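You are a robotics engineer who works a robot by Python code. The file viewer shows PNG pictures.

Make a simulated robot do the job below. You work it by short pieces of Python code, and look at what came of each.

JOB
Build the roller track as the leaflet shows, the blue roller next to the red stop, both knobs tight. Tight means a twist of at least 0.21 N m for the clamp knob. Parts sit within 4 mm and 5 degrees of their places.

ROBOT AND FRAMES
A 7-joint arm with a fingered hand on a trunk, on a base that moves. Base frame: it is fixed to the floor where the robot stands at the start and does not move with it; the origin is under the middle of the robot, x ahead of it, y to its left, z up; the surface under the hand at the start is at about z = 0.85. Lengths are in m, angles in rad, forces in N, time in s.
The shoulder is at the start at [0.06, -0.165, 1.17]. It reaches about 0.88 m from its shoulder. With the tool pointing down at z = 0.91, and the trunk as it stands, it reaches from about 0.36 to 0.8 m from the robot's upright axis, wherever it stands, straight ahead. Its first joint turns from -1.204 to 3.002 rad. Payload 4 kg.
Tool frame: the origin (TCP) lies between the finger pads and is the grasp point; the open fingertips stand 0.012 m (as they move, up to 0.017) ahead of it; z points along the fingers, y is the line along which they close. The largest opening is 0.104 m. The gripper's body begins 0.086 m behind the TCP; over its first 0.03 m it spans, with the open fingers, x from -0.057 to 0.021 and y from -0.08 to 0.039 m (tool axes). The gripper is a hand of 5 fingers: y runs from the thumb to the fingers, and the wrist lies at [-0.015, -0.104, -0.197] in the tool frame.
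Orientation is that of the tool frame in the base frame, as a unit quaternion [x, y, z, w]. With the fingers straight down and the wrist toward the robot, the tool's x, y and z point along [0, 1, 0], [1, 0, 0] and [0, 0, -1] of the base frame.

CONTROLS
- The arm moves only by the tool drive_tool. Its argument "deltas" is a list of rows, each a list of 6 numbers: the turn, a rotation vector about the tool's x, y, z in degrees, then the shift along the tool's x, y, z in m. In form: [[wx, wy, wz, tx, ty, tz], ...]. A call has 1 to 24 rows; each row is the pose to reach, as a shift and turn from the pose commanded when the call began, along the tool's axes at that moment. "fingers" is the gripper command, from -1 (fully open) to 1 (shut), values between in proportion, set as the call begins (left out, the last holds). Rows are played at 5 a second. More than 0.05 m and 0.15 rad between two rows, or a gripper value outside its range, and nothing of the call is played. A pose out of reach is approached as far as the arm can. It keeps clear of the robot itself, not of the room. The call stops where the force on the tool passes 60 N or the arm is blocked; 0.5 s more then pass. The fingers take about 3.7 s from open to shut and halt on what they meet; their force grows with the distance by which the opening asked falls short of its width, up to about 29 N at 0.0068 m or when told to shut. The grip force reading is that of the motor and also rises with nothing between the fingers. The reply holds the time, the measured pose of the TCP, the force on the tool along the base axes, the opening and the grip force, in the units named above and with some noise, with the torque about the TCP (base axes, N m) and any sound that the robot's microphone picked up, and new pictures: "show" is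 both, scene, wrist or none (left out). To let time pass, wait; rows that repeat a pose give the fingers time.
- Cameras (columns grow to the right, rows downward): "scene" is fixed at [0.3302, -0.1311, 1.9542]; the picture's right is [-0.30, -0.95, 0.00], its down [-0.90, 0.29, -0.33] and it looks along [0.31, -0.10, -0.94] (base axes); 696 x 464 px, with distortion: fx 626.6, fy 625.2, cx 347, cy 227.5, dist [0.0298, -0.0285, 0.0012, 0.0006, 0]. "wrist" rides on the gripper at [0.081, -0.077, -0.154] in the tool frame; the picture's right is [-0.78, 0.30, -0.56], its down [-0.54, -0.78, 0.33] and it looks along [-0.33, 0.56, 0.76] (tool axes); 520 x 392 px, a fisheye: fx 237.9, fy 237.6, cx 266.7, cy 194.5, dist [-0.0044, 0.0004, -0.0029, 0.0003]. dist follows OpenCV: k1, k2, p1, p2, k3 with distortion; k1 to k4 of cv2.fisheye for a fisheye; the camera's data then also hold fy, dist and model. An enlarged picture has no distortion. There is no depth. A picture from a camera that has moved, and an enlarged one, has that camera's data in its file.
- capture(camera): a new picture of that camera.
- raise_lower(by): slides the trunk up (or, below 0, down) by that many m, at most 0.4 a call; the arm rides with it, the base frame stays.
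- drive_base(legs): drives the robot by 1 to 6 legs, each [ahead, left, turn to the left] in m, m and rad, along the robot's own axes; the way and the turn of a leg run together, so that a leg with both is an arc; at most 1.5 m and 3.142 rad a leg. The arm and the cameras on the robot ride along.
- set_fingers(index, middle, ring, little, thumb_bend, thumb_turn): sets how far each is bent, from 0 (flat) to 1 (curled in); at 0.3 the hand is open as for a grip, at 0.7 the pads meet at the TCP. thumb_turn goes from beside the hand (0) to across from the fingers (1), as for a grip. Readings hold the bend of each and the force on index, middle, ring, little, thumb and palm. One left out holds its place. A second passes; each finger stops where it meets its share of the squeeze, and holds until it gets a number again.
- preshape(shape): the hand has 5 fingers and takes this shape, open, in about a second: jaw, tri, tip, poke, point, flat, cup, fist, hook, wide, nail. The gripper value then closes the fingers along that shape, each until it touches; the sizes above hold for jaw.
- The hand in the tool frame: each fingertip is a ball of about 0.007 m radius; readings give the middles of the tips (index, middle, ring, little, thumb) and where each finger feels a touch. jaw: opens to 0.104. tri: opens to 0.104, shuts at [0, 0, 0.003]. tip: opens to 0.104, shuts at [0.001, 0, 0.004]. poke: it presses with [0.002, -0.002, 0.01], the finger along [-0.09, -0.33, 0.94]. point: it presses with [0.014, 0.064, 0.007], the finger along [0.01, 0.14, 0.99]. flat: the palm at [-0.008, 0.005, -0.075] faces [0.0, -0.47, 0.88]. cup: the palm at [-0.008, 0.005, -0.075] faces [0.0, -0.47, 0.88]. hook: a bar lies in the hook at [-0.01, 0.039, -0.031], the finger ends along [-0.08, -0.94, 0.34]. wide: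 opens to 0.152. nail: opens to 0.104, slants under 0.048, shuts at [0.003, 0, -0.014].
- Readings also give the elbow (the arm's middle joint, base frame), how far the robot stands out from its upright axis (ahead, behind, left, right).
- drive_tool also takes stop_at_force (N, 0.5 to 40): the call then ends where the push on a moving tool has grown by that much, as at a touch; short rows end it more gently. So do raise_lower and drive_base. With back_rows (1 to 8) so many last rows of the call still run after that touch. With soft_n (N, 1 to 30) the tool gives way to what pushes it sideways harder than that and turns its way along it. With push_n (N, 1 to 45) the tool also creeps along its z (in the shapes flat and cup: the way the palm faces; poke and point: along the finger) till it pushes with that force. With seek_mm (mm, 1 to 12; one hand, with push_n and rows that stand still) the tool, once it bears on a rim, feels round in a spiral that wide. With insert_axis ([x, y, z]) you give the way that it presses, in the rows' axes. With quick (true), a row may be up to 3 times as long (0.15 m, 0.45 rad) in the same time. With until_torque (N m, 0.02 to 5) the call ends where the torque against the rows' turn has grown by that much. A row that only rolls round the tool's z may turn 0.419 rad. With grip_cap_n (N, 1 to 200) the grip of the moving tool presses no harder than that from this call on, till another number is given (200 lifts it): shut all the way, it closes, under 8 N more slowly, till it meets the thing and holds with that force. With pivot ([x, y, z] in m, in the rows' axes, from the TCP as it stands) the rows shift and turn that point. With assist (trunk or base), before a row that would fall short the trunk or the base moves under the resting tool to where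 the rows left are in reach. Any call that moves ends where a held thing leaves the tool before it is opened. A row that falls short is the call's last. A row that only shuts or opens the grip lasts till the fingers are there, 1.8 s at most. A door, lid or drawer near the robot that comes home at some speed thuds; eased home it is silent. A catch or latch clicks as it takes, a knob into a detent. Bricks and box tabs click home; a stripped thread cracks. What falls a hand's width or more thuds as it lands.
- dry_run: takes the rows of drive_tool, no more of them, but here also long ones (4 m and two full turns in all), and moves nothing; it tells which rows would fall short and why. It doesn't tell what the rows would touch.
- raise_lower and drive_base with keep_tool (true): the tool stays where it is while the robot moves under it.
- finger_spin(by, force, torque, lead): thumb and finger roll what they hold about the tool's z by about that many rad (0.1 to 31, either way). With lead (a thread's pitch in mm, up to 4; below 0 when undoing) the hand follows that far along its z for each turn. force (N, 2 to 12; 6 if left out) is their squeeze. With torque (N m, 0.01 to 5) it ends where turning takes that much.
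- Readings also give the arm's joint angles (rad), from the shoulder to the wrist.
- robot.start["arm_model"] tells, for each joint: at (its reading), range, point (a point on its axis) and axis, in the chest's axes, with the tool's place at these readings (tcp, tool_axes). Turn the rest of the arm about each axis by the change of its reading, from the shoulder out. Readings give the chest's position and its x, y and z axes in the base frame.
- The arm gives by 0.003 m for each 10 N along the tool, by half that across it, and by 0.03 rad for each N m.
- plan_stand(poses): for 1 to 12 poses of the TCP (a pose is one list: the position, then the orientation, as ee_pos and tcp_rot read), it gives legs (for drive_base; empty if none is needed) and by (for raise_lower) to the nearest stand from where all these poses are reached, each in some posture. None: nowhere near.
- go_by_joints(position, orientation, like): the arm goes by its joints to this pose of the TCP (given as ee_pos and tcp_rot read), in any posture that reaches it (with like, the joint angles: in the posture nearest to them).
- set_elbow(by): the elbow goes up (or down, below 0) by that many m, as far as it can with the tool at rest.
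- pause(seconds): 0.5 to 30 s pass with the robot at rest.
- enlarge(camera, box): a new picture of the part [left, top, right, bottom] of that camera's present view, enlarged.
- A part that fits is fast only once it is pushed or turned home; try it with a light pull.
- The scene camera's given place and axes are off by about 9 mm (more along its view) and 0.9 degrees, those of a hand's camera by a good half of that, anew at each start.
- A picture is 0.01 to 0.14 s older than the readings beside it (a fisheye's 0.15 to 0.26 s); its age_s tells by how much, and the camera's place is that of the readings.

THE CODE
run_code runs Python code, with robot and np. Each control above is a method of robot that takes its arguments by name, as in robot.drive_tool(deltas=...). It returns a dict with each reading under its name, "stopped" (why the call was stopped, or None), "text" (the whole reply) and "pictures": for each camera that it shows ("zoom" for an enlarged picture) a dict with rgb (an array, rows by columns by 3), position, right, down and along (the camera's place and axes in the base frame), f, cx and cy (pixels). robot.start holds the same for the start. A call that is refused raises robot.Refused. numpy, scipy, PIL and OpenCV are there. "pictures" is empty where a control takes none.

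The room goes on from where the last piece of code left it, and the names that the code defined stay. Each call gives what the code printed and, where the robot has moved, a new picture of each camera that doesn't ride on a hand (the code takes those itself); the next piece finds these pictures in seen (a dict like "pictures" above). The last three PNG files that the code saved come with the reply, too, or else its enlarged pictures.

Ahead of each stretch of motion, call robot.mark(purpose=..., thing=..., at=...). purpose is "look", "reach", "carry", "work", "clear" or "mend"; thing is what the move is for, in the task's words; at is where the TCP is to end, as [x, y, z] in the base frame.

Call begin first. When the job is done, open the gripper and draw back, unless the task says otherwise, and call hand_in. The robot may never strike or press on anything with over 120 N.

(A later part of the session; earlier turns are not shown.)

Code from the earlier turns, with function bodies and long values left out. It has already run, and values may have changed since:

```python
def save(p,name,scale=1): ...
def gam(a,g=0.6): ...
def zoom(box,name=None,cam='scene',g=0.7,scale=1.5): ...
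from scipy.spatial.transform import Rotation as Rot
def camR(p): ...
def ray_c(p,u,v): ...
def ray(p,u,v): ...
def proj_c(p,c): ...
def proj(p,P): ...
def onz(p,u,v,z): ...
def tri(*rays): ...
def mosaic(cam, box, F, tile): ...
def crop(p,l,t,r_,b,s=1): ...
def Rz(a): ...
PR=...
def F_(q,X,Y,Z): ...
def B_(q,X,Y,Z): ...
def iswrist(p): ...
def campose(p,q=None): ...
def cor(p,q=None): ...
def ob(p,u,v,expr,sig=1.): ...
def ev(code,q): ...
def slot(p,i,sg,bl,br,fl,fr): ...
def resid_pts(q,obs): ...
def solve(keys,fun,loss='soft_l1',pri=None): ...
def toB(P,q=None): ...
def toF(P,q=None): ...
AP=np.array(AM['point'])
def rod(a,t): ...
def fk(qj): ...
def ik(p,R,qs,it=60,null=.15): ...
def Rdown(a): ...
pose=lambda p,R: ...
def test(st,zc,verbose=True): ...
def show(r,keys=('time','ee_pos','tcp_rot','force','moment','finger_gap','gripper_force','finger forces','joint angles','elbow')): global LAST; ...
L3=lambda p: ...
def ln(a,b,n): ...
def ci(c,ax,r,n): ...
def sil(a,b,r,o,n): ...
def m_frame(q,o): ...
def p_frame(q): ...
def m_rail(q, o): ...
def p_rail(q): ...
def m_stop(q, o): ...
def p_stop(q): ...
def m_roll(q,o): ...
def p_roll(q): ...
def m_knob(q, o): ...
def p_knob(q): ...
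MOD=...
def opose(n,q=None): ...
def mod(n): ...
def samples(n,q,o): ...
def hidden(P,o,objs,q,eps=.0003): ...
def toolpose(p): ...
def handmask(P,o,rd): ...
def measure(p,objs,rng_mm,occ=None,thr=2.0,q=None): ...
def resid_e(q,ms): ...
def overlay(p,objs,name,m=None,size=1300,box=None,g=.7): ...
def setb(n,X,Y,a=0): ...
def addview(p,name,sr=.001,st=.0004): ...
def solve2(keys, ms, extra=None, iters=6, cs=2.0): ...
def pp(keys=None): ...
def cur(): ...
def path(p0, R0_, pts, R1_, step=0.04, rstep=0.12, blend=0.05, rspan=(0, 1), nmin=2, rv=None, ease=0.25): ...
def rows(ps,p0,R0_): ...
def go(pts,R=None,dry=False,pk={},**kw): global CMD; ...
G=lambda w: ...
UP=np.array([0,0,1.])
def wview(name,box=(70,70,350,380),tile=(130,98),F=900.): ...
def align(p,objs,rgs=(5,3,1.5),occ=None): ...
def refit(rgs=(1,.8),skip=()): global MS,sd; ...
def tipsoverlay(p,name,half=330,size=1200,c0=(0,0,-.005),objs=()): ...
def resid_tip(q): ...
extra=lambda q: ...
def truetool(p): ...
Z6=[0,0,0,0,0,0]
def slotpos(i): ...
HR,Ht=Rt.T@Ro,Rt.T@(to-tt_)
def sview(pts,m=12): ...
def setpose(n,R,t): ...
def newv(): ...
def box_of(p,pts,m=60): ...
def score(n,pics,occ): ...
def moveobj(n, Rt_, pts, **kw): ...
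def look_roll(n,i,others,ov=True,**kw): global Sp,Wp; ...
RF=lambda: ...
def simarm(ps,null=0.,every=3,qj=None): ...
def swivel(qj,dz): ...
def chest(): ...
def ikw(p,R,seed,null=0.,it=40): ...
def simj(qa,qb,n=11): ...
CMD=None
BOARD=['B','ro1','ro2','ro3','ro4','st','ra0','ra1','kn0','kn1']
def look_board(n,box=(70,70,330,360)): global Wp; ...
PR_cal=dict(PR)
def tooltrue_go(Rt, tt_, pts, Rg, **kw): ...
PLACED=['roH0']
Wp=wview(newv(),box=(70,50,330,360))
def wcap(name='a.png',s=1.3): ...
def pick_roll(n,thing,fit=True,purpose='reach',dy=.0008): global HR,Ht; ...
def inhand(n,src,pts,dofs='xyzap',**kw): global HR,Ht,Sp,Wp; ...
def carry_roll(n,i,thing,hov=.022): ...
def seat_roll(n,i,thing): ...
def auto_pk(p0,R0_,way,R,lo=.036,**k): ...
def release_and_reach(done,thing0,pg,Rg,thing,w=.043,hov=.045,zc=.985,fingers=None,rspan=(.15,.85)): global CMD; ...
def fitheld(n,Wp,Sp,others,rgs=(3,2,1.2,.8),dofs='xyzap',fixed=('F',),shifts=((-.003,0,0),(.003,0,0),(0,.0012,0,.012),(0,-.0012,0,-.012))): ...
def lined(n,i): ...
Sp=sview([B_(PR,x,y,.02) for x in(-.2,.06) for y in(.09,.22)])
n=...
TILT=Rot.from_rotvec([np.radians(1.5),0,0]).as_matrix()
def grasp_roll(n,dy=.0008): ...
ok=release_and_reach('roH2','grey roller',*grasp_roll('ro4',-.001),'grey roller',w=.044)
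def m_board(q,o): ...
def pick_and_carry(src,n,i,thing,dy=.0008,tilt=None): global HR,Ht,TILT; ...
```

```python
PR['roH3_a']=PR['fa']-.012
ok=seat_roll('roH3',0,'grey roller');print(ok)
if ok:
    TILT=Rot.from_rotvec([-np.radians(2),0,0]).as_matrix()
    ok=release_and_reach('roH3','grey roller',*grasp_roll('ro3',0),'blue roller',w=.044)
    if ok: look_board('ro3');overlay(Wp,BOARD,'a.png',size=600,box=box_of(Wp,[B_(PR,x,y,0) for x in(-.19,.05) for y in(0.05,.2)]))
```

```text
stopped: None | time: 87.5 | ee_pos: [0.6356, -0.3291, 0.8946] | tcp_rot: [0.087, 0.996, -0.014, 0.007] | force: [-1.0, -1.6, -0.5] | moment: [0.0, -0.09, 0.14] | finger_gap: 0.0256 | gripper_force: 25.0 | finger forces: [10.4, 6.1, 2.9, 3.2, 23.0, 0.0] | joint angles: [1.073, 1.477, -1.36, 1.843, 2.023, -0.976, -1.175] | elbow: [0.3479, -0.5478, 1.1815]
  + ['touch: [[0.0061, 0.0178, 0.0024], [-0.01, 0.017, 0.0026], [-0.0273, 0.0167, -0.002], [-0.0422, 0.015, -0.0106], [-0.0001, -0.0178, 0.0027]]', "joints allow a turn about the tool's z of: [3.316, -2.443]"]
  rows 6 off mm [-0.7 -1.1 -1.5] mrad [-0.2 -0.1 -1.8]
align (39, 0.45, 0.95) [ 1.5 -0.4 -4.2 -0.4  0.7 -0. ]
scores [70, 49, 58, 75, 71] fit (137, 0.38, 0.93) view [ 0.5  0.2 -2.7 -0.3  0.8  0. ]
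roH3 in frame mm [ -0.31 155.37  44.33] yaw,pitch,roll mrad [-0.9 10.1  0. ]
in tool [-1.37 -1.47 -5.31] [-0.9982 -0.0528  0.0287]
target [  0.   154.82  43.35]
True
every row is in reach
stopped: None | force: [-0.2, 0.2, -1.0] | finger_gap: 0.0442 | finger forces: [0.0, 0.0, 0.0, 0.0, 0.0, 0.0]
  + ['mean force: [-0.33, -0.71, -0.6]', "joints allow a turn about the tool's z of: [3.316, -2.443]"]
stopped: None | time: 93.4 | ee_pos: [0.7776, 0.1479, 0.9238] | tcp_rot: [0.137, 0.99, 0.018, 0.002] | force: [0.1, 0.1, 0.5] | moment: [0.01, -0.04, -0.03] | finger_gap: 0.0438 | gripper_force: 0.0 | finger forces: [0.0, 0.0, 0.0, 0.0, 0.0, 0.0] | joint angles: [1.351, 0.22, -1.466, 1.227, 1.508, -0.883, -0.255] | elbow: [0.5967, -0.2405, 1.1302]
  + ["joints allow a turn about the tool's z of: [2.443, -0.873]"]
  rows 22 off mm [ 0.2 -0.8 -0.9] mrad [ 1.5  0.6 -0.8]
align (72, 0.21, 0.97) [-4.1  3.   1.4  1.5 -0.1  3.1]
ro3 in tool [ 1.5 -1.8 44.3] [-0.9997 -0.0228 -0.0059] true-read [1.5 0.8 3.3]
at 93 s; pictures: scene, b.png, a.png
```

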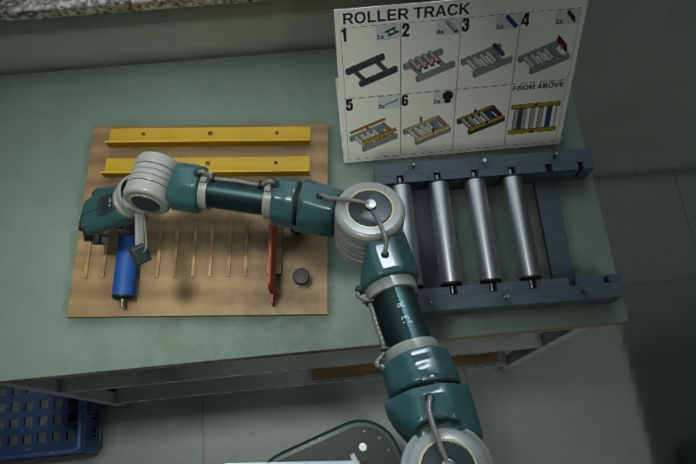

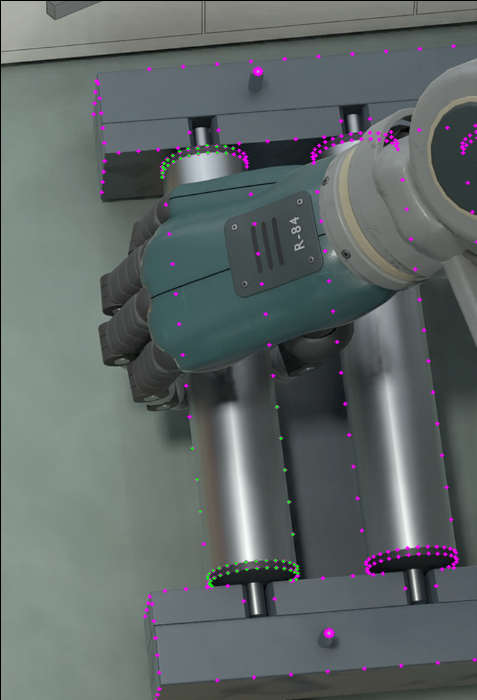

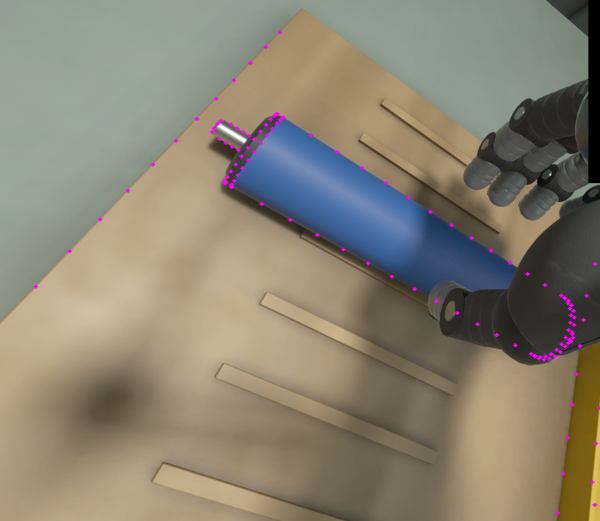

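```python
PR[Wp['view']+'_5']-=.001
ms=pick_and_carry('ro3','roH4',4,'blue roller',dy=0,tilt=-4)
```

```text
stopped: None | time: 95.9 | ee_pos: [0.7779, 0.1473, 0.8781] | tcp_rot: [0.137, 0.99, 0.019, 0.007] | force: [-0.8, -0.4, -0.2] | moment: [-0.01, -0.01, -0.02] | finger_gap: 0.0438 | gripper_force: 0.1 | finger forces: [0.0, 0.0, 0.0, 0.0, 0.1, 0.1] | joint angles: [1.285, 0.206, -1.501, 1.192, 1.478, -0.81, -0.286] | elbow: [0.5908, -0.2343, 1.1086]
  + ["joints allow a turn about the tool's z of: [2.443, -0.873]"]
  rows 7 off mm [ 2.3 -1.5 -0.3] mrad [ 0.6 -3.7 -3.1]
stopped: None | time: 97.3 | ee_pos: [0.7776, 0.1475, 0.8787] | tcp_rot: [0.135, 0.991, 0.018, 0.006] | force: [0.0, -0.7, 0.8] | moment: [-0.02, -0.04, 0.15] | finger_gap: 0.0283 | gripper_force: 25.0 | finger forces: [11.6, 7.0, 2.8, 2.2, 23.7, 0.0] | joint angles: [1.285, 0.208, -1.501, 1.192, 1.478, -0.81, -0.29] | elbow: [0.5908, -0.2343, 1.1086]
  + ['mean force: [0.28, 0.2, 0.11]', 'touch: [[0.0063, 0.0188, 0.0024], [-0.0108, 0.0185, 0.0032], [-0.0271, 0.0179, -0.0011], [-0.0413, 0.0165, -0.0102], [0.001, -0.0171, 0.0023]]', "joints allow a turn about the tool's z of: [2.443, -0.873]"]
stopped: None | time: 99.0 | ee_pos: [0.7753, 0.1475, 0.8979] | tcp_rot: [0.136, 0.99, 0.018, 0.005] | force: [-0.5, 0.1, -3.5] | moment: [0.0, -0.01, 0.01] | finger_gap: 0.0274 | gripper_force: 25.3 | finger forces: [12.3, 7.9, 2.9, 1.1, 24.3, 0.0] | joint angles: [1.312, 0.218, -1.487, 1.222, 1.478, -0.84, -0.26] | elbow: [0.5929, -0.2391, 1.1195]
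  + ['touch: [[0.0064, 0.0197, 0.0022], [-0.0114, 0.0179, 0.0034], [-0.0268, 0.0177, -0.001], [-0.0424, 0.0149, -0.01], [0.0005, -0.0166, 0.0019]]', "joints allow a turn about the tool's z of: [2.443, -0.873]"]
  rows 4 off mm [-0.3 -1.3 -0.5] mrad [-0.9  0.5 -1. ]
24 0.047000000000000014 every row is in reach
stopped: None | time: 104.7 | ee_pos: [0.5734, -0.5941, 0.9164] | tcp_rot: [0.091, 0.995, 0.035, 0.014] | force: [-0.4, -1.0, -2.3] | moment: [-0.03, -0.01, -0.02] | finger_gap: 0.0262 | gripper_force: 24.8 | finger forces: [11.2, 7.0, 3.1, 2.2, 23.7, 0.0] | joint angles: [1.101, 1.641, -1.477, 1.122, 2.464, -1.478, -1.993] | elbow: [0.2957, -0.5584, 1.208]
  + ['touch: [[0.005, 0.0178, 0.0034], [-0.0099, 0.0169, 0.0031], [-0.0266, 0.0194, -0.0009], [-0.0426, 0.0154, -0.0102], [-0.0008, -0.0183, 0.0024]]', "joints allow a turn about the tool's z of: [2.443, -1.396]"]
  rows 24 off mm [-1.6 -1.4 -1.2] mrad [ 2.8 -1.   2.9]
align (89, 0.45, 0.93) [-1.1 -3.1 -0.2 -1.2  1.3  0.1]
scores [104, 72, 68, 104, 105] fit (239, 0.58, 0.88) view [-1.2 -0.3  0.2 -0.7  1.3  0.3]
roH4 in frame mm [  -0.81 -116.77   64.08] yaw,pitch,roll mrad [15.8 -5.1  0. ]
in tool [-1.17 -1.38 -4.03] [-0.9995 -0.0282  0.0123]
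target [  -0.   -116.94   43.35]
at 105 s; pictures: scene, b.png
```

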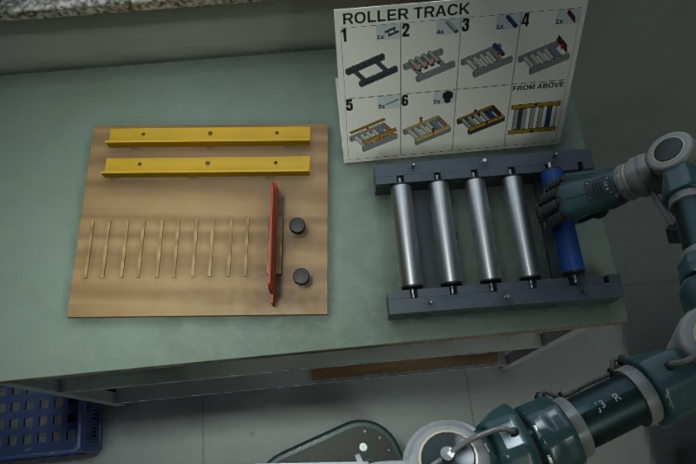

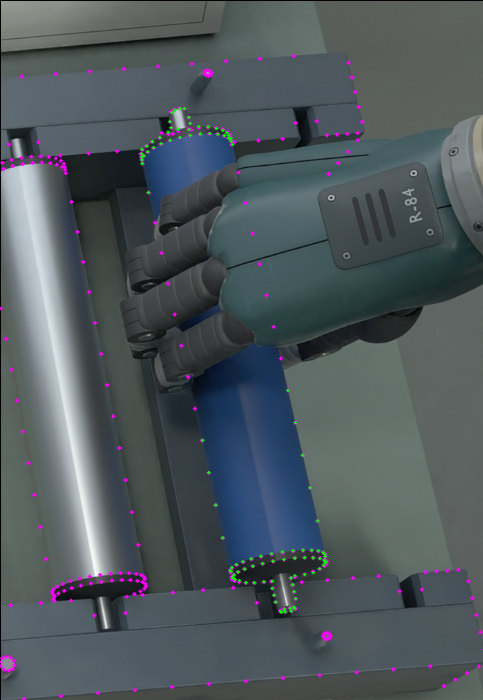

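```python
PR['roH4_a']=PR['fa']+.01
ok=seat_roll('roH4',4,'blue roller');print(ok)
pp(['ta','tb','tc','th1','th2','tt','ss','ssw','ssb','ssd','H','wm','wi','rl','rw','rt','rh','rft','rhx','rhr','rhR','wp','hp','hs','kh','kh1','kR','kr'])
```

```text
stopped: None | time: 106.2 | ee_pos: [0.5755, -0.5929, 0.8954] | tcp_rot: [0.097, 0.995, 0.037, 0.014] | force: [-0.2, -0.8, 0.4] | moment: [0.02, 0.01, 0.0] | finger_gap: 0.0263 | gripper_force: 24.9 | finger forces: [11.6, 7.1, 2.9, 2.0, 23.7, 0.0] | joint angles: [1.068, 1.614, -1.51, 1.096, 2.503, -1.438, -2.033] | elbow: [0.3032, -0.5543, 1.2019]
  + ['touch: [[0.0062, 0.0176, 0.0028], [-0.01, 0.018, 0.0031], [-0.0278, 0.0176, -0.0013], [-0.0435, 0.0152, -0.0101], [-0.002, -0.0178, 0.0032]]', "joints allow a turn about the tool's z of: [2.443, -1.396]"]
  rows 6 off mm [-0.2  0.1 -1.1] mrad [ 5.8 -6.   1. ]
align (76, 0.47, 0.97) [ 0.7  2.5 -0.3  0.2 -0.1 -0.9]
scores [87, 58, 63, 88, 87] fit (185, 0.38, 0.94) view [-0.3  0.1 -0.1 -0.1 -0.  -0.7]
roH4 in frame mm [   0.27 -116.5    42.87] yaw,pitch,roll mrad [1.1 0.2 0. ]
in tool [-0.99 -1.33 -3.77] [-0.9993 -0.0338  0.0175]
target [  -0.   -116.94   43.35]
True
ta=0.1117, tb=0.0967, tc=0.0078, th1=0.0374, th2=0.0821, tt=0.0019, ss=-0.1750, ssw=0.0047, ssb=0.0025, ssd=0.0368, H=0.0531, wm=0.1142, wi=0.1000, rl=0.1949, rw=0.0390, rt=0.0042, rh=0.0212, rft=0.0035, rhx=0.0259, rhr=0.0035, rhR=0.0046, wp=0.1269, hp=0.0162, hs=0.0122, kh=0.0305, kh1=0.0183, kR=0.0147, kr=0.0088
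at 106 s; pictures: scene, b.png
```

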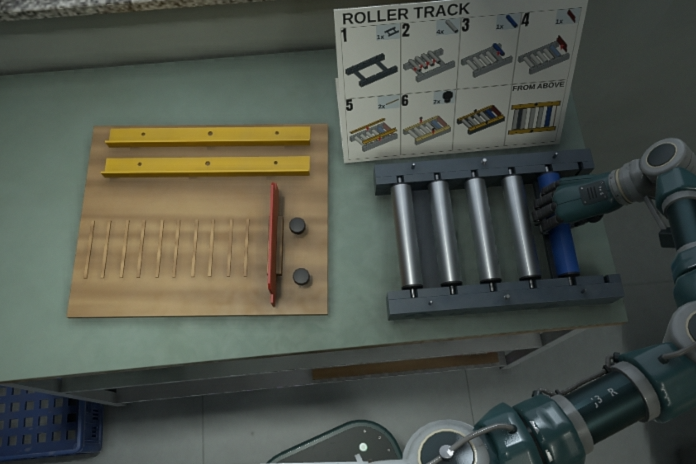

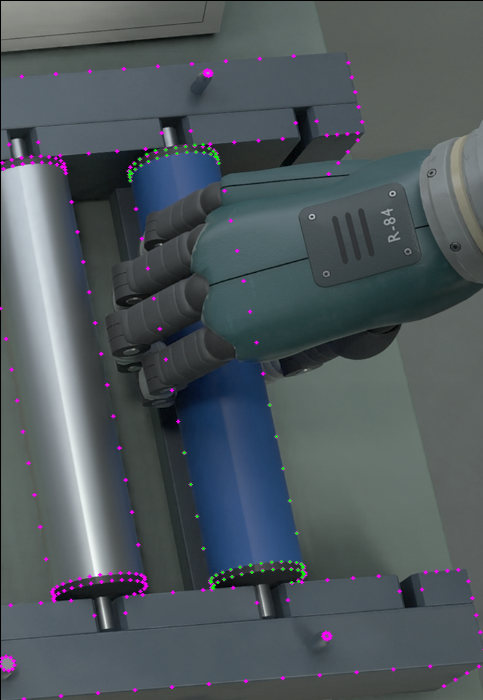

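```python
def grasp_stop():
    Ro,to=opose('st');return to+UP*(PR['th2']-.02)-Ro[:,0]*.002,Rdown(PR['st_a']+np.pi/2+.01)
pg,Rg=grasp_stop()
ok=release_and_reach('roH4','blue roller',pg,Rg,'red stop',w=.042,hov=.04,zc=.995)
if ok: look_board('st');overlay(Wp,BOARD,'a.png',size=800,box=box_of(Wp,[B_(PR,x,y,z) for x in(-.19,.05) for y in(-.2,-.1) for z in(0,.05)]))
```

```text
every row is in reach
stopped: None | force: [0.8, -0.5, -0.8] | finger_gap: 0.0432 | finger forces: [0.1, 0.1, 0.1, 0.0, 0.1, 0.0]
  + ['mean force: [0.26, -0.25, 0.52]', "joints allow a turn about the tool's z of: [2.443, -1.396]"]
stopped: None | time: 112.4 | ee_pos: [0.6994, -0.1043, 0.9655] | tcp_rot: [0.145, 0.989, 0.004, -0.001] | force: [0.1, 0.3, 0.9] | moment: [0.04, 0.0, 0.05] | finger_gap: 0.0417 | gripper_force: 0.0 | finger forces: [0.1, 0.0, 0.2, 0.0, 0.1, 0.0] | joint angles: [1.299, 0.967, -1.346, 1.894, 1.621, -0.993, -0.328] | elbow: [0.4921, -0.4664, 1.1482]
  + ["joints allow a turn about the tool's z of: [2.967, -2.793]"]
  rows 22 off mm [ 1.3 -3.1 -0.1] mrad [ 8.2  0.8 -1.9]
align (166, 0.31, 0.94) [-2.8  1.9 -1.4  1.   0.8  2.8]
st in tool [ -0.9   0.1 103.5] [-1.     -0.0068 -0.0043] true-read [0.  2.3 1.6]
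at 112 s; pictures: scene, a.png
```

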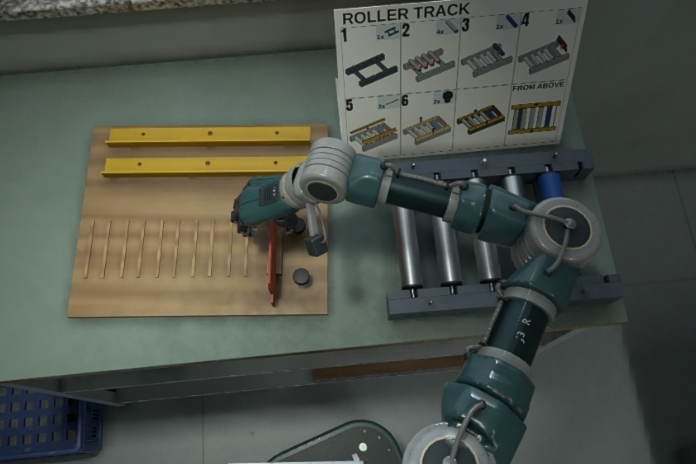

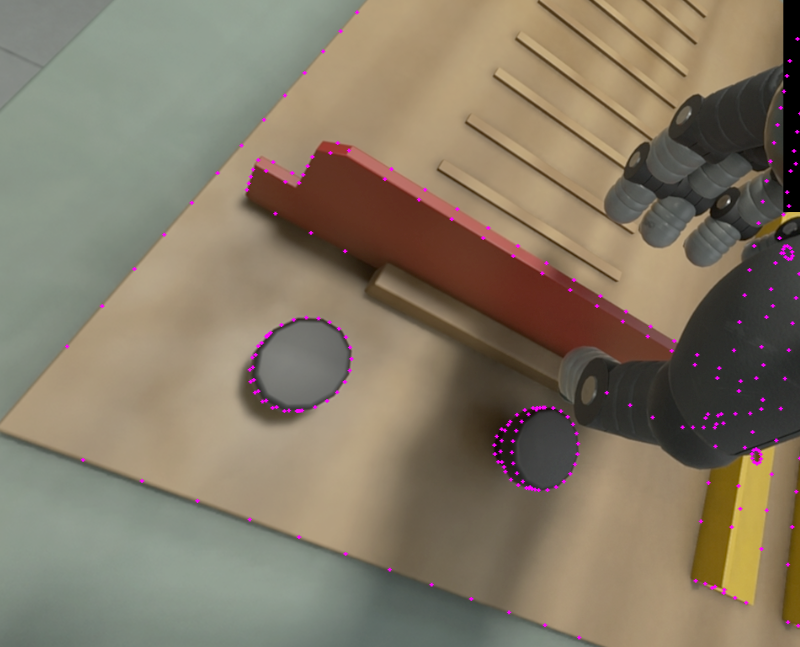

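```python
Rt,tt_=truetool(Wp);Ro,to=opose('st');pg,Rg=grasp_stop();pg=pg+Ro[:,1]*.0005
robot.mark(purpose='reach',thing='red stop',at=L3(pg))
r=tooltrue_go(Rt,tt_,[pg],Rg,pk=dict(step=.01),fingers=G(.018))
r=show(robot.drive_tool(deltas=[Z6],fingers=1,grip_cap_n=25));print(r['fingertips'])
HR,Ht=Rg.T@Ro,Rg.T@(to-pg)
if r['gripper_force']>12 and np.linalg.norm(r['force'])<10:
    robot.mark(purpose='carry',thing='red stop',at=L3(F_(PR,0,PR['ss'],.078)))
    r=go([CMD[0]+UP*.025],pk=dict(step=.007))
wcap()
```

```text
stopped: None | time: 113.9 | ee_pos: [0.6971, -0.101, 0.9226] | tcp_rot: [0.145, 0.989, -0.001, 0.003] | force: [0.0, -0.9, 0.4] | moment: [0.02, -0.02, 0.05] | finger_gap: 0.0174 | gripper_force: 0.1 | finger forces: [0.0, 0.1, 0.1, 0.0, 0.0, 0.0] | joint angles: [1.225, 0.955, -1.375, 1.88, 1.548, -0.929, -0.339] | elbow: [0.4891, -0.4652, 1.1346]
  + ["joints allow a turn about the tool's z of: [2.967, -2.793]"]
  rows 6 off mm [ 0.3 -1.1 -1.6] mrad [ 1.4 -2.5 -5.1]
stopped: None | time: 115.5 | ee_pos: [0.6971, -0.1013, 0.9228] | tcp_rot: [0.142, 0.99, -0.002, 0.002] | force: [-0.2, -1.3, -0.1] | moment: [-0.05, -0.05, 0.23] | finger_gap: 0.0002 | gripper_force: 24.7 | finger forces: [12.9, 5.3, 3.5, 3.7, 25.7, 0.1] | joint angles: [1.227, 0.953, -1.375, 1.878, 1.553, -0.932, -0.347] | elbow: [0.4903, -0.4629, 1.1349]
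  + ['mean force: [0.11, -0.35, 0.27]', 'touch: [[0.004, 0.0025, 0.0041], [-0.0101, 0.0019, 0.0036], [-0.0269, 0.001, 0.001], [-0.0429, 0.0003, -0.0119], [-0.0002, -0.002, 0.002]]', "joints allow a turn about the tool's z of: [2.967, -2.793]"]
[[0.0043, 0.0064, 0.0041], [-0.0101, 0.0057, 0.0028], [-0.0271, 0.006, 0.0008], [-0.0435, 0.0045, -0.0122], [0.0001, -0.0072, 0.0029]]
stopped: None | time: 117.0 | ee_pos: [0.6961, -0.1022, 0.9501] | tcp_rot: [0.145, 0.989, -0.001, 0.002] | force: [0.7, 0.1, -1.2] | moment: [-0.02, -0.03, 0.03] | finger_gap: 0.0002 | gripper_force: 24.9 | finger forces: [17.2, 4.4, 2.0, 0.4, 23.9, 0.0] | joint angles: [1.265, 0.962, -1.346, 1.901, 1.58, -0.979, -0.319] | elbow: [0.4941, -0.466, 1.1405]
  + ['touch: [[0.0084, 0.0038, 0.0043], [-0.0082, 0.0006, 0.0037], [-0.0264, -0.0007, 0.0003], [-0.0424, -0.0026, -0.0132], [0.0029, -0.0013, 0.0029]]', "joints allow a turn about the tool's z of: [2.967, -2.793]"]
  rows 5 off mm [-0.7 -2.3  0.9] mrad [ 1.7 -0.5 -5.1]
at 117 s; pictures: scene, a.png
```

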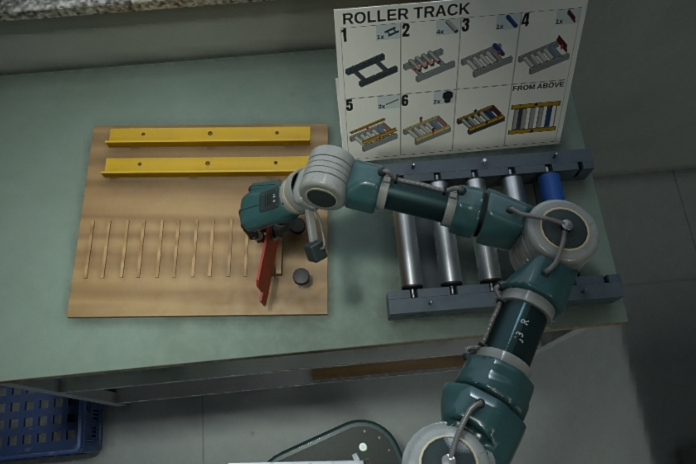

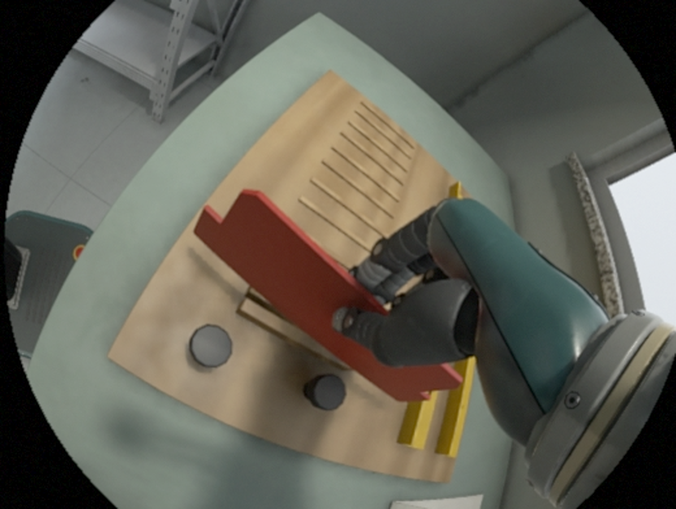

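```python
HR0,Ht0=HR.copy(),Ht.copy()
HR=HR0@Rz(-.12)
ms=inhand('stH','st',[to+Ro@[x,y,z] for x in(-.12,.12) for y in(-.03,.03) for z in(.02,.11)],dofs='xyzapr',rgs=(8,6,5,4,3,2,1.2,.8),shifts=((0,.003,0),(0,-.003,0),(0,.003,0,0,0,.04),(0,-.003,0,0,0,-.04)))
print(HR,Ht)
overlay(Sp,['stH'],'b.png',ms[1][1],size=800);R,t=opose('stH');overlay(Wp,['stH'],'a.png',ms[0][1],size=900,box=box_of(Wp,[t+R@[x,0,z] for x in(-.115,.115) for z in(0,.08)]))
```

```text
align (142, 0.42, 0.96) [-0.3  5.2  0.3  0.3  1.9  0.4]
scores [45, 25, 17, 45, 45] fit (199, 0.45, 0.95) view [ 1.4  0.6  0.3 -0.8  1.5  0. ]
stH in frame mm [  5.87 386.58  35.16] yaw,pitch,roll mrad [-236.3    6.8  -62.5]
in tool [ 0.44 -4.68 58.76] [-0.9848 -0.1733  0.0111]
[[-0.9848 -0.1723 -0.0216]
 [-0.1733  0.9831  0.0587]
 [ 0.0111  0.0615 -0.998 ]] [ 0.0004 -0.0047  0.0588]
at 117 s; pictures: b.png, a.png
```

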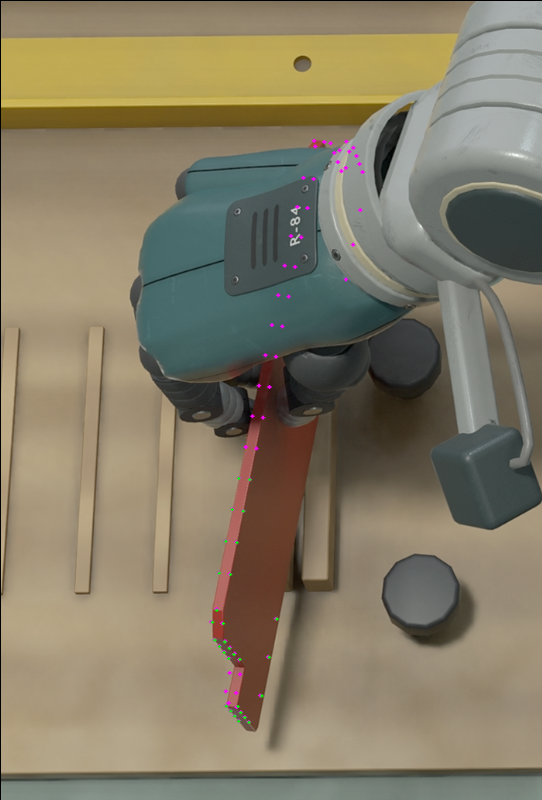

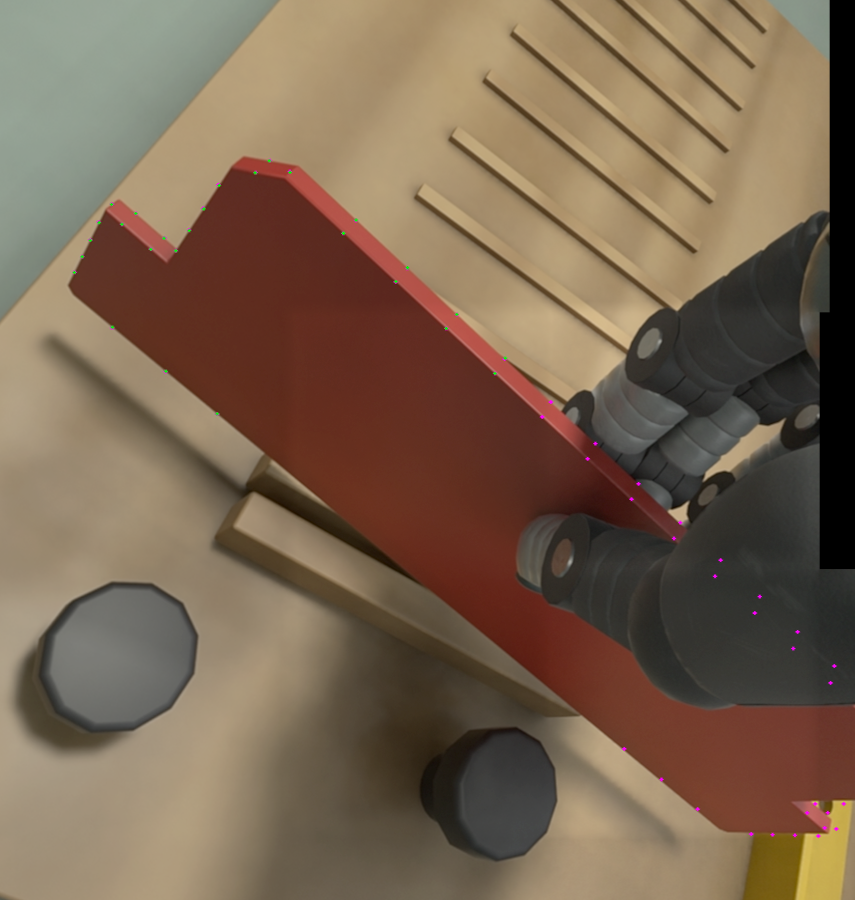

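```python
stoppos=lambda: F_(PR,0,PR['ss'],PR['H']-PR['ssd'])
def look_stop(n='stH',**kw):
    global Wp,Sp
    Wp=wview(newv(),box=(70,60,370,385));Sp=sview([F_(PR,x,PR['ss']+d,z) for x in(-.125,.125) for d in(-.025,.03) for z in(.05,.14)])
    align(Wp,['F']+PLACED,(4,3,2,1),['F',n]+PLACED);ms=fitheld(n,Wp,Sp,['F']+PLACED,dofs='xyzapr',shifts=((0,.003,0),(0,-.003,0),(0,.002,0,0,0,.03),(0,-.002,0,0,0,-.03),(0,.0015,0,.015),(0,-.0015,0,-.015)),**kw);print('target',np.round(toF(stoppos())*1e3,2))
    overlay(Sp,['F',n]+PLACED,'b.png',ms[1][1],size=800);R,t=opose(n);overlay(Wp,['F',n]+PLACED,'a.png',ms[0][1],size=900,box=box_of(Wp,[t+R@[x,0,z] for x in(-.125,.125) for z in(-.01,.08)]))
    return ms
Rf=RF()@HR.T;pf=stoppos()-Rf@Ht;p0,R0_=CMD
way=[np.r_[p0[:2],1.015],np.r_[pf[:2],1.015],pf+UP*(PR['ssd']+.009)]
pk,ps=auto_pk(p0,R0_,way,Rf,lo=.03,blend=.04,rspan=(.1,.85),ease=.2)
d=robot.dry_run(deltas=rows(ps[1:]+[(pf,Rf)],p0,R0_));print(len(ps),pk,d['text']);simarm(ps,every=8)
if d['text'].startswith('every row'):
    robot.mark(purpose='carry',thing='red stop',at=L3(pf))
    r=go(way,Rf,pk=pk);p,R=cur();setpose('stH',RF(),p+R@Ht)
    if r['stopped'] is None: ms=look_stop(rgs=(6,4,3,2,1.2,.8))
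```

```text
24 {'step': np.float64(0.034), 'blend': 0.04, 'rspan': (0.1, 0.85), 'ease': 0.2} every row is in reach
fingertips at the last pose, as now bent (base frame): [[0.553, -0.642, 0.925], [0.571, -0.645, 0.927], [0.588, -0.648, 0.931], [0.603, -0.651, 0.943], [0.558, -0.655, 0.926]]
[ 0.697 -0.1    0.953] [ 1.27  0.96 -1.34  1.89  1.6  -0.99 -0.34] 0.0 0.62 [ 0.493 -0.463  1.143]
[ 0.656 -0.265  1.015] [ 1.27  1.4  -1.21  1.92  2.01 -1.17 -0.82] 0.0 0.59 [ 0.373 -0.539  1.186]
[ 0.592 -0.526  1.015] [ 1.21  1.68 -1.25  1.37  2.31 -1.62 -1.7 ] 0.0 0.39 [ 0.285 -0.556  1.214]
[ 0.561 -0.649  0.978] [ 1.16  1.54 -1.28  0.77  2.24 -1.87 -2.13] 0.0 0.14 [ 0.329 -0.551  1.196]
stopped: None | time: 122.3 | ee_pos: [0.56, -0.6506, 0.9746] | tcp_rot: [0.028, 0.999, 0.031, 0.011] | force: [0.0, 0.6, -2.4] | moment: [-0.04, -0.03, -0.04] | finger_gap: 0.0002 | gripper_force: 25.2 | finger forces: [15.4, 5.5, 2.3, 0.7, 23.7, 0.0] | joint angles: [1.056, 1.559, -1.183, 0.813, 2.257, -1.847, -2.115] | elbow: [0.3195, -0.556, 1.1973]
  + ['touch: [[0.0066, 0.0043, 0.0041], [-0.0097, 0.0022, 0.0029], [-0.0258, -0.0007, -0.0003], [-0.0399, -0.0016, -0.013], [0.0, -0.0006, 0.0027]]', "joints allow a turn about the tool's z of: [2.618, -0.349]"]
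  rows 24 off mm [-1.2 -1.3 -3.1] mrad [ 4.   1.2 -1.1]
align (263, 1.33, 0.72) [ 1.3 -6.1  2.5 -0.6  0.   0.9]
scores [59, 31, 32, 59, 59, 38, 34] fit (195, 0.65, 0.88) view [ 3.1 -3.1  1.  -0.5 -0.1 -0.1]
stH in frame mm [  -0.3  -175.13   57.92] yaw,pitch,roll mrad [ -7.1   8.1 -20.1]
in tool [ 0.05 -5.38 60.4 ] [-0.984  -0.1773  0.0171]
target [  -0.   -174.97   16.33]
at 122 s; pictures: scene, b.png, a.png
```

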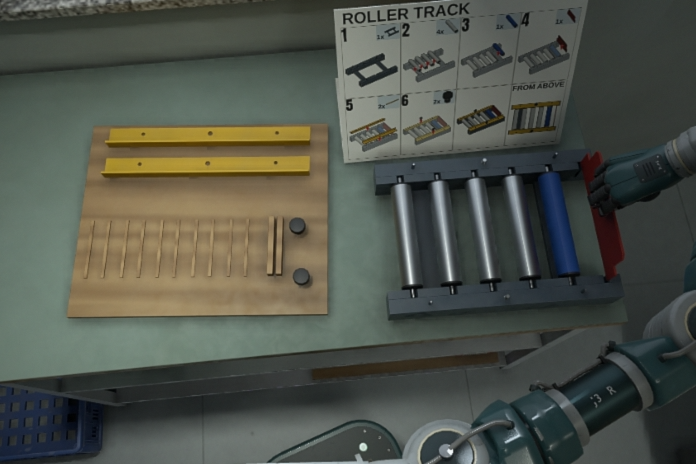

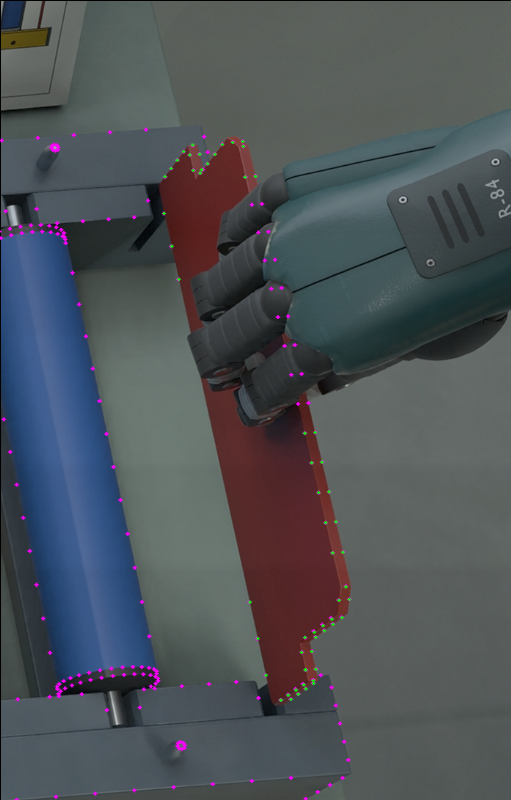

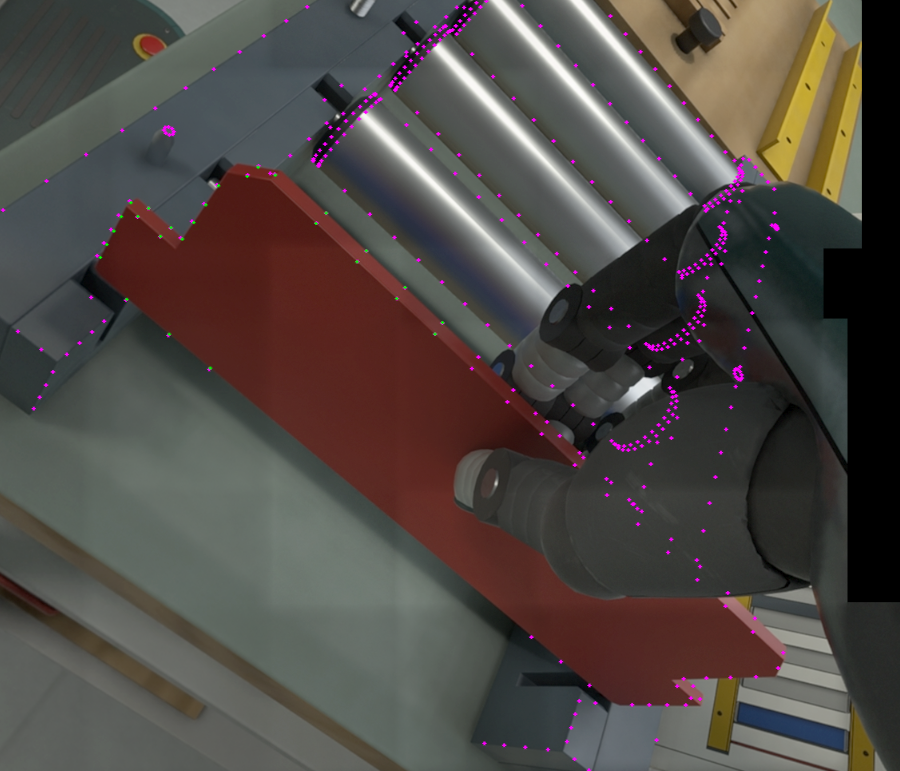

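```python
robot.mark(purpose='carry',thing='red stop',at=L3(pf))
r=moveobj('stH',RF(),[stoppos()+UP*.036,stoppos()-UP*.0003],pk=dict(nmin=5,step=.005,blend=.002,rspan=(0,.2)),stop_at_force=6)
ms=look_stop()
```

```text
stopped: None | time: 125.0 | ee_pos: [0.5595, -0.6512, 0.9343] | tcp_rot: [0.025, 0.999, 0.04, 0.016] | force: [0.1, 0.1, -2.0] | moment: [-0.02, 0.01, -0.03] | finger_gap: 0.0002 | gripper_force: 25.2 | finger forces: [15.8, 5.2, 2.0, 0.3, 23.7, 0.0] | joint angles: [0.962, 1.52, -1.229, 0.756, 2.339, -1.787, -2.215] | elbow: [0.3299, -0.5517, 1.1858]
  + ['touch: [[0.0067, 0.0041, 0.0047], [-0.0113, 0.0017, 0.0025], [-0.0252, -0.0009, -0.0008], -, [-0.0005, -0.0008, 0.0031]]', "joints allow a turn about the tool's z of: [2.793, -0.873]"]
  rows 12 off mm [-1.2 -0.9 -1.5] mrad [ 3.9  3.  -2.2]
align (282, 1.23, 0.81) [-0.3 -1.3  1.  -0.5  1.3  0.6]
scores [57, 22, 19, 57, 57, 40, 47] fit (184, 0.53, 0.93) view [ 0.5  0.9  0.3 -0.4  1.3  0.1]
stH in frame mm [   0.45 -174.46   17.52] yaw,pitch,roll mrad [ 0.9 -4.3 -7.5]
in tool [-0.98 -5.64 60.25] [-0.9843 -0.1762  0.0106]
target [  -0.   -174.97   16.33]
at 125 s; pictures: scene, b.png, a.png
```

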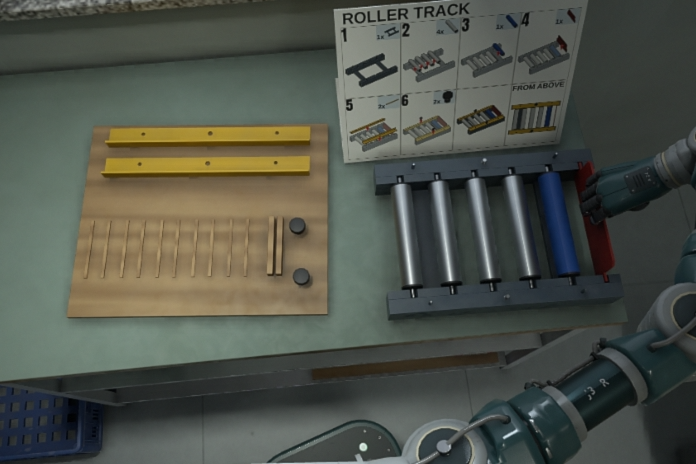

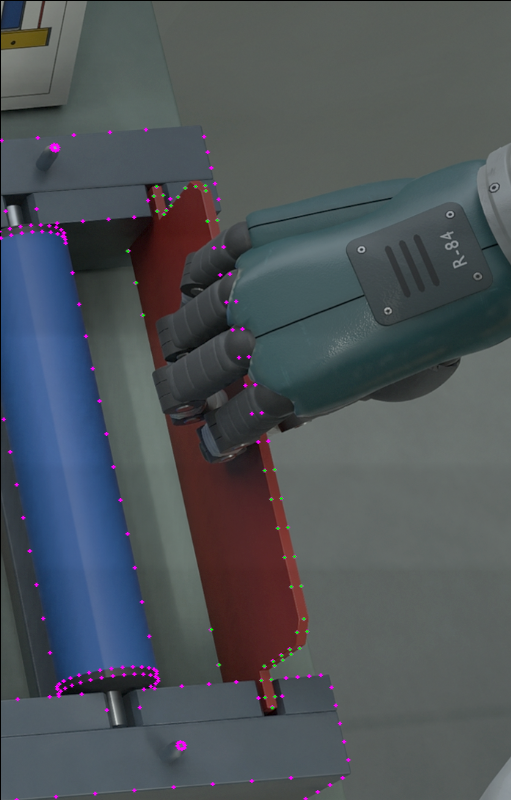

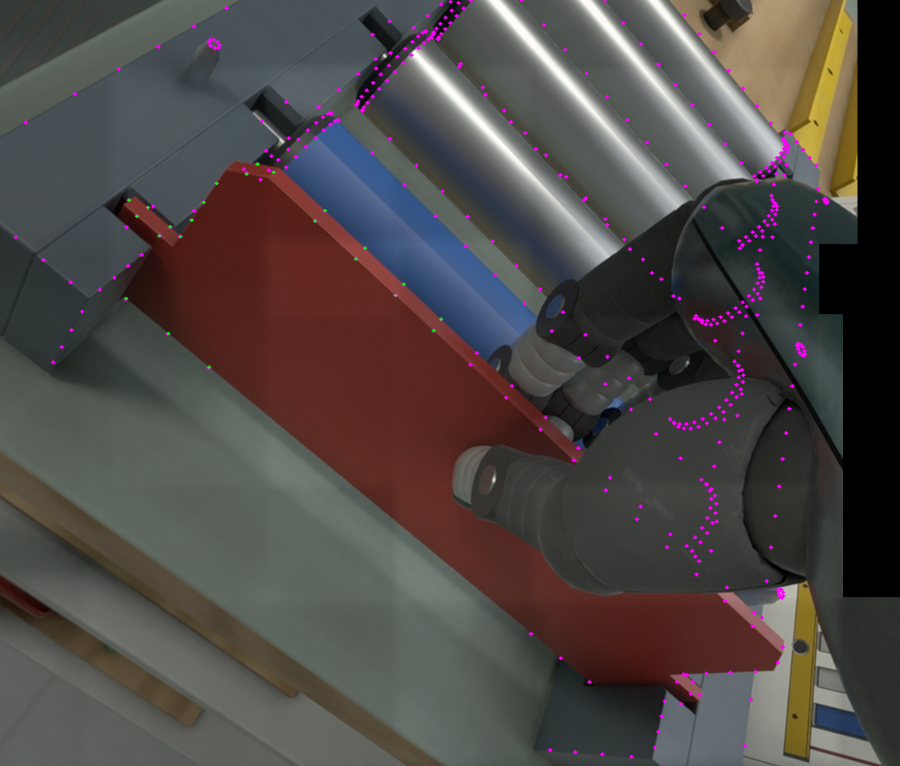

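```python
RX=lambda deg: Rot.from_rotvec([np.radians(deg),0,0]).as_matrix()
def grasp_rail(n,tilt=-6):
    Ro,to=opose(n);return to+Ro@[.0018,.002,.0165],Rdown(PR[n+'_a'])@RX(tilt)
def railtarget(side): # side +1 far, -1 near
    return Rz(PR['fa']+(0 if side>0 else np.pi)),F_(PR,side*(PR['wp']-PR['rhx']),0,PR['H'])
def relF(n): print(n,toF(opose(n)[1]))
relF('ra0');relF('ra1');print('shoulder',toF(chest()[0]@AP[1]+chest()[1]),chest()[1])
def ikz(p,R,seed,dz):
    Rc,oc=chest();qj,e,m,el=ik(Rc.T@(p-oc-UP*dz),Rc.T@R,seed,it=80,null=.15);return np.round(qj,2),round(e,4),round(m,2),np.round(Rc@el+oc+UP*dz,2)
for dz in(0,.1,.16,.2):
    print('trunk +',dz)
    for n in('ra0','ra1'): print(n,ikz(*grasp_rail(n),[1.2,.1,-1.2,1,.5,-1.3,1.1],dz))
    for side,seed in((1,[1.3,1.5,-1.5,1.8,1.1,-.9,.7]),(-1,[1.3,1.4,-1.75,1.8,1.85,-1.7,-2.5])):
        R,t=railtarget(side)
        for hh in(0,.06): print(side,hh,ikz(t+R@[.0018,0,.0165+hh],Rdown(PR['fa']+(0 if side>0 else np.pi)+.05)@RX(-8),seed,dz))
```

```text
ra0 [0.1622 0.5152 0.0068]
ra1 [0.2262 0.5101 0.0068]
shoulder [-0.3871  0.1763  0.3457] [ 0.19   -0.0665  1.2028]
trunk + 0
ra0 (array([ 1.14,  0.26, -1.29,  1.25,  0.39, -1.42,  1.38]), np.float64(0.0), np.float64(0.59), array([ 0.58, -0.26,  1.07]))
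ra1 (array([ 1.18,  0.17, -1.22,  0.94,  0.4 , -1.25,  1.23]), np.float64(0.0), np.float64(0.58), array([ 0.58, -0.23,  1.08]))
1 0 (array([ 0.95,  1.71, -1.32,  1.88,  0.9 , -0.57,  0.9 ]), np.float64(0.0), np.float64(0.63), array([ 0.28, -0.56,  1.22]))
1 0.06 (array([ 1.1 ,  1.76, -1.28,  1.92,  1.1 , -0.71,  0.72]), np.float64(0.0), np.float64(0.6), array([ 0.26, -0.56,  1.23]))
-1 0 (array([ 1.19,  1.51, -1.45,  1.76,  1.9 , -2.  , -2.57]), np.float64(0.0), np.float64(0.01), array([ 0.34, -0.55,  1.19]))
-1 0.06 (array([ 1.37,  1.54, -1.46,  1.79,  1.98, -2.01, -2.5 ]), np.float64(0.0528), np.float64(0.0), array([ 0.33, -0.56,  1.2 ]))
trunk + 0.1
ra0 (array([ 0.96,  0.17, -1.22,  1.05,  0.2 , -1.24,  1.38]), np.float64(0.0), np.float64(0.57), array([ 0.55, -0.23,  1.11]))
ra1 (array([ 1.06,  0.06, -1.2 ,  0.67,  0.27, -1.02,  1.26]), np.float64(0.0), np.float64(0.46), array([ 0.56, -0.19,  1.14]))
1 0 (array([ 0.73,  1.57, -1.34,  1.75,  0.48, -0.42,  1.29]), np.float64(0.0), np.float64(0.77), array([ 0.31, -0.56,  1.29]))
1 0.06 (array([ 0.86,  1.66, -1.33,  1.84,  0.74, -0.5 ,  1.04]), np.float64(0.0), np.float64(0.68), array([ 0.29, -0.56,  1.31]))
-1 0 (array([ 0.98,  1.4 , -1.48,  1.62,  1.81, -1.78, -2.67]), np.float64(0.0), np.float64(0.23), array([ 0.36, -0.54,  1.26]))
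-1 0.06 (array([ 1.11,  1.48, -1.48,  1.71,  1.86, -1.9 , -2.61]), np.float64(0.0), np.float64(0.11), array([ 0.35, -0.55,  1.28]))
trunk + 0.16
ra0 (array([ 0.9 ,  0.09, -1.21,  0.85,  0.12, -1.09,  1.41]), np.float64(0.0), np.float64(0.49), array([ 0.53, -0.21,  1.16]))
ra1 (array([ 1.06, -0.15, -1.19,  0.18,  0.24, -0.72,  1.24]), np.float64(0.0), np.float64(0.14), array([ 0.55, -0.12,  1.21]))
1 0 (array([ 0.58,  1.46, -1.29,  1.62,  0.22, -0.37,  1.52]), np.float64(0.0), np.float64(0.89), array([ 0.33, -0.55,  1.32]))
1 0.06 (array([ 0.73,  1.57, -1.34,  1.75,  0.48, -0.42,  1.29]), np.float64(0.0), np.float64(0.77), array([ 0.31, -0.56,  1.35]))
-1 0 (array([ 0.84,  1.3 , -1.46,  1.5 ,  1.76, -1.68, -2.72]), np.float64(0.0), np.float64(0.28), array([ 0.38, -0.53,  1.29]))
-1 0.06 (array([ 0.98,  1.4 , -1.48,  1.62,  1.81, -1.78, -2.67]), np.float64(0.0), np.float64(0.23), array([ 0.36, -0.54,  1.32]))
trunk + 0.2
ra0 (array([ 0.87,  0.01, -1.21,  0.65,  0.07, -0.95,  1.44]), np.float64(0.0), np.float64(0.41), array([ 0.53, -0.18,  1.19]))
ra1 (array([ 1.02, -0.21, -1.55,  0.03,  0.51, -0.6 ,  1.32]), np.float64(0.0198), np.float64(0.0), array([ 0.54, -0.1 ,  1.23]))
1 0 (array([ 0.46,  1.37, -1.21,  1.52,  0.08, -0.34,  1.62]), np.float64(0.0), np.float64(0.99), array([ 0.34, -0.54,  1.33]))
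1 0.06 (array([ 0.63,  1.5 , -1.32,  1.67,  0.3 , -0.38,  1.45]), np.float64(0.0), np.float64(0.85), array([ 0.33, -0.55,  1.37]))
-1 0 (array([ 0.76,  1.23, -1.43,  1.39,  1.73, -1.63, -2.76]), np.float64(0.0), np.float64(0.24), array([ 0.39, -0.52,  1.31]))
-1 0.06 (array([ 0.89,  1.34, -1.47,  1.54,  1.78, -1.71, -2.7 ]), np.float64(0.0), np.float64(0.3), array([ 0.37, -0.54,  1.34]))
at 125 s; pictures: none, as the robot has not moved
```

```python
robot.mark(purpose='clear',thing='red stop',at=L3(CMD[0]+UP*.05))
p0,R0_=CMD;r=show(robot.drive_tool(deltas=rows([(p0-UP*.0012,R0_)],p0,R0_)*3,fingers=G(.022)),('force','finger_gap','finger forces'));CMD=(p0-UP*.0012,R0_)
if r['finger_gap']>.012 and max(r['finger forces'])<2:
    PLACED.append('stH')
    r=go([CMD[0]+UP*.05],pk=dict(step=.02))
    r=show(robot.preshape(shape='tri'));print(r['fingertips'],r['bend']);wcap()
    pg,Rg=grasp_rail('ra0');way=[CMD[0]+RF()@[0,.05,.015],np.r_[pg[:2],1.0],pg+UP*.04]
    pk,ps=auto_pk(*CMD,way,Rg,blend=.06,rspan=(.05,.88),ease=.2);print(len(ps),pk,robot.dry_run(deltas=rows(ps[1:]+[(pg,Rg)],*CMD))['text']);simarm(ps,every=6)
```

```text
stopped: None | force: [0.3, 0.3, -0.6] | finger_gap: 0.0199 | finger forces: [0.0, 0.0, 0.0, 0.0, 0.1, 0.0]
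  + ['mean force: [-0.17, 0.19, -0.09]', "joints allow a turn about the tool's z of: [2.793, -0.873]"]
stopped: None | time: 128.0 | ee_pos: [0.5601, -0.6516, 0.9818] | tcp_rot: [0.024, 0.999, 0.04, 0.016] | force: [0.2, -0.1, -0.1] | moment: [0.02, 0.01, -0.02] | finger_gap: 0.0229 | gripper_force: 0.0 | finger forces: [0.0, 0.1, 0.0, 0.0, 0.0, 0.1] | joint angles: [1.045, 1.552, -1.147, 0.792, 2.255, -1.876, -2.124] | elbow: [0.3219, -0.5524, 1.1954]
  + ["joints allow a turn about the tool's z of: [2.618, -0.175]"]
  rows 4 off mm [-0.6 -1.3 -2.8] mrad [ 3.9  3.  -0.2]
stopped: None | time: 128.9 | ee_pos: [0.5599, -0.6519, 0.9821] | tcp_rot: [0.024, 0.999, 0.04, 0.016] | force: [-0.3, -0.7, -0.7] | moment: [-0.03, 0.03, -0.03] | finger_gap: 0.0986 | gripper_force: 0.1 | finger forces: [0.1, 0.0, 0.1, 0.0, 0.1, 0.0] | joint angles: [1.045, 1.552, -1.147, 0.791, 2.253, -1.878, -2.124] | elbow: [0.3219, -0.5524, 1.1954]
[[0.0076, 0.0575, 0.0035], [-0.0096, 0.058, 0.0037], [-0.0249, -0.0083, -0.0506], [-0.0357, -0.0083, -0.0582], [-0.0006, -0.058, 0.0018]] [0.31, 0.31, 0.93, 0.93, 0.33, 0.98]
24 {'step': np.float64(0.046000000000000006), 'blend': 0.06, 'rspan': (0.05, 0.88), 'ease': 0.2} every row is in reach
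fingertips at the last pose, as now bent (base frame): [[0.936, -0.025, 0.882], [0.932, -0.041, 0.881], [0.859, -0.036, 0.929], [0.855, -0.046, 0.936], [0.824, 0.002, 0.871]]
[ 0.562 -0.646  0.986] [ 1.05  1.55 -1.14  0.81  2.25 -1.87 -2.11] 0.0 0.13 [ 0.323 -0.556  1.197]
[ 0.643 -0.465  1.   ] [ 1.03  1.69 -1.15  1.59  2.33 -1.18 -1.33] 0.0 0.53 [ 0.282 -0.56   1.221]
[ 0.74  -0.279  1.   ] [ 1.06  1.35 -1.05  2.01  1.21 -0.93  0.39] 0.0 0.5 [ 0.38  -0.539  1.167]
[ 0.852 -0.064  1.   ] [ 1.26  0.45 -1.18  1.57  0.55 -1.63  1.27] 0.0 0.38 [ 0.578 -0.321  1.114]
[ 0.879 -0.014  0.92 ] [ 1.19  0.27 -1.26  1.3   0.43 -1.49  1.35] 0.0 0.52 [ 0.582 -0.26   1.085]
at 129 s; pictures: scene, a.png
```

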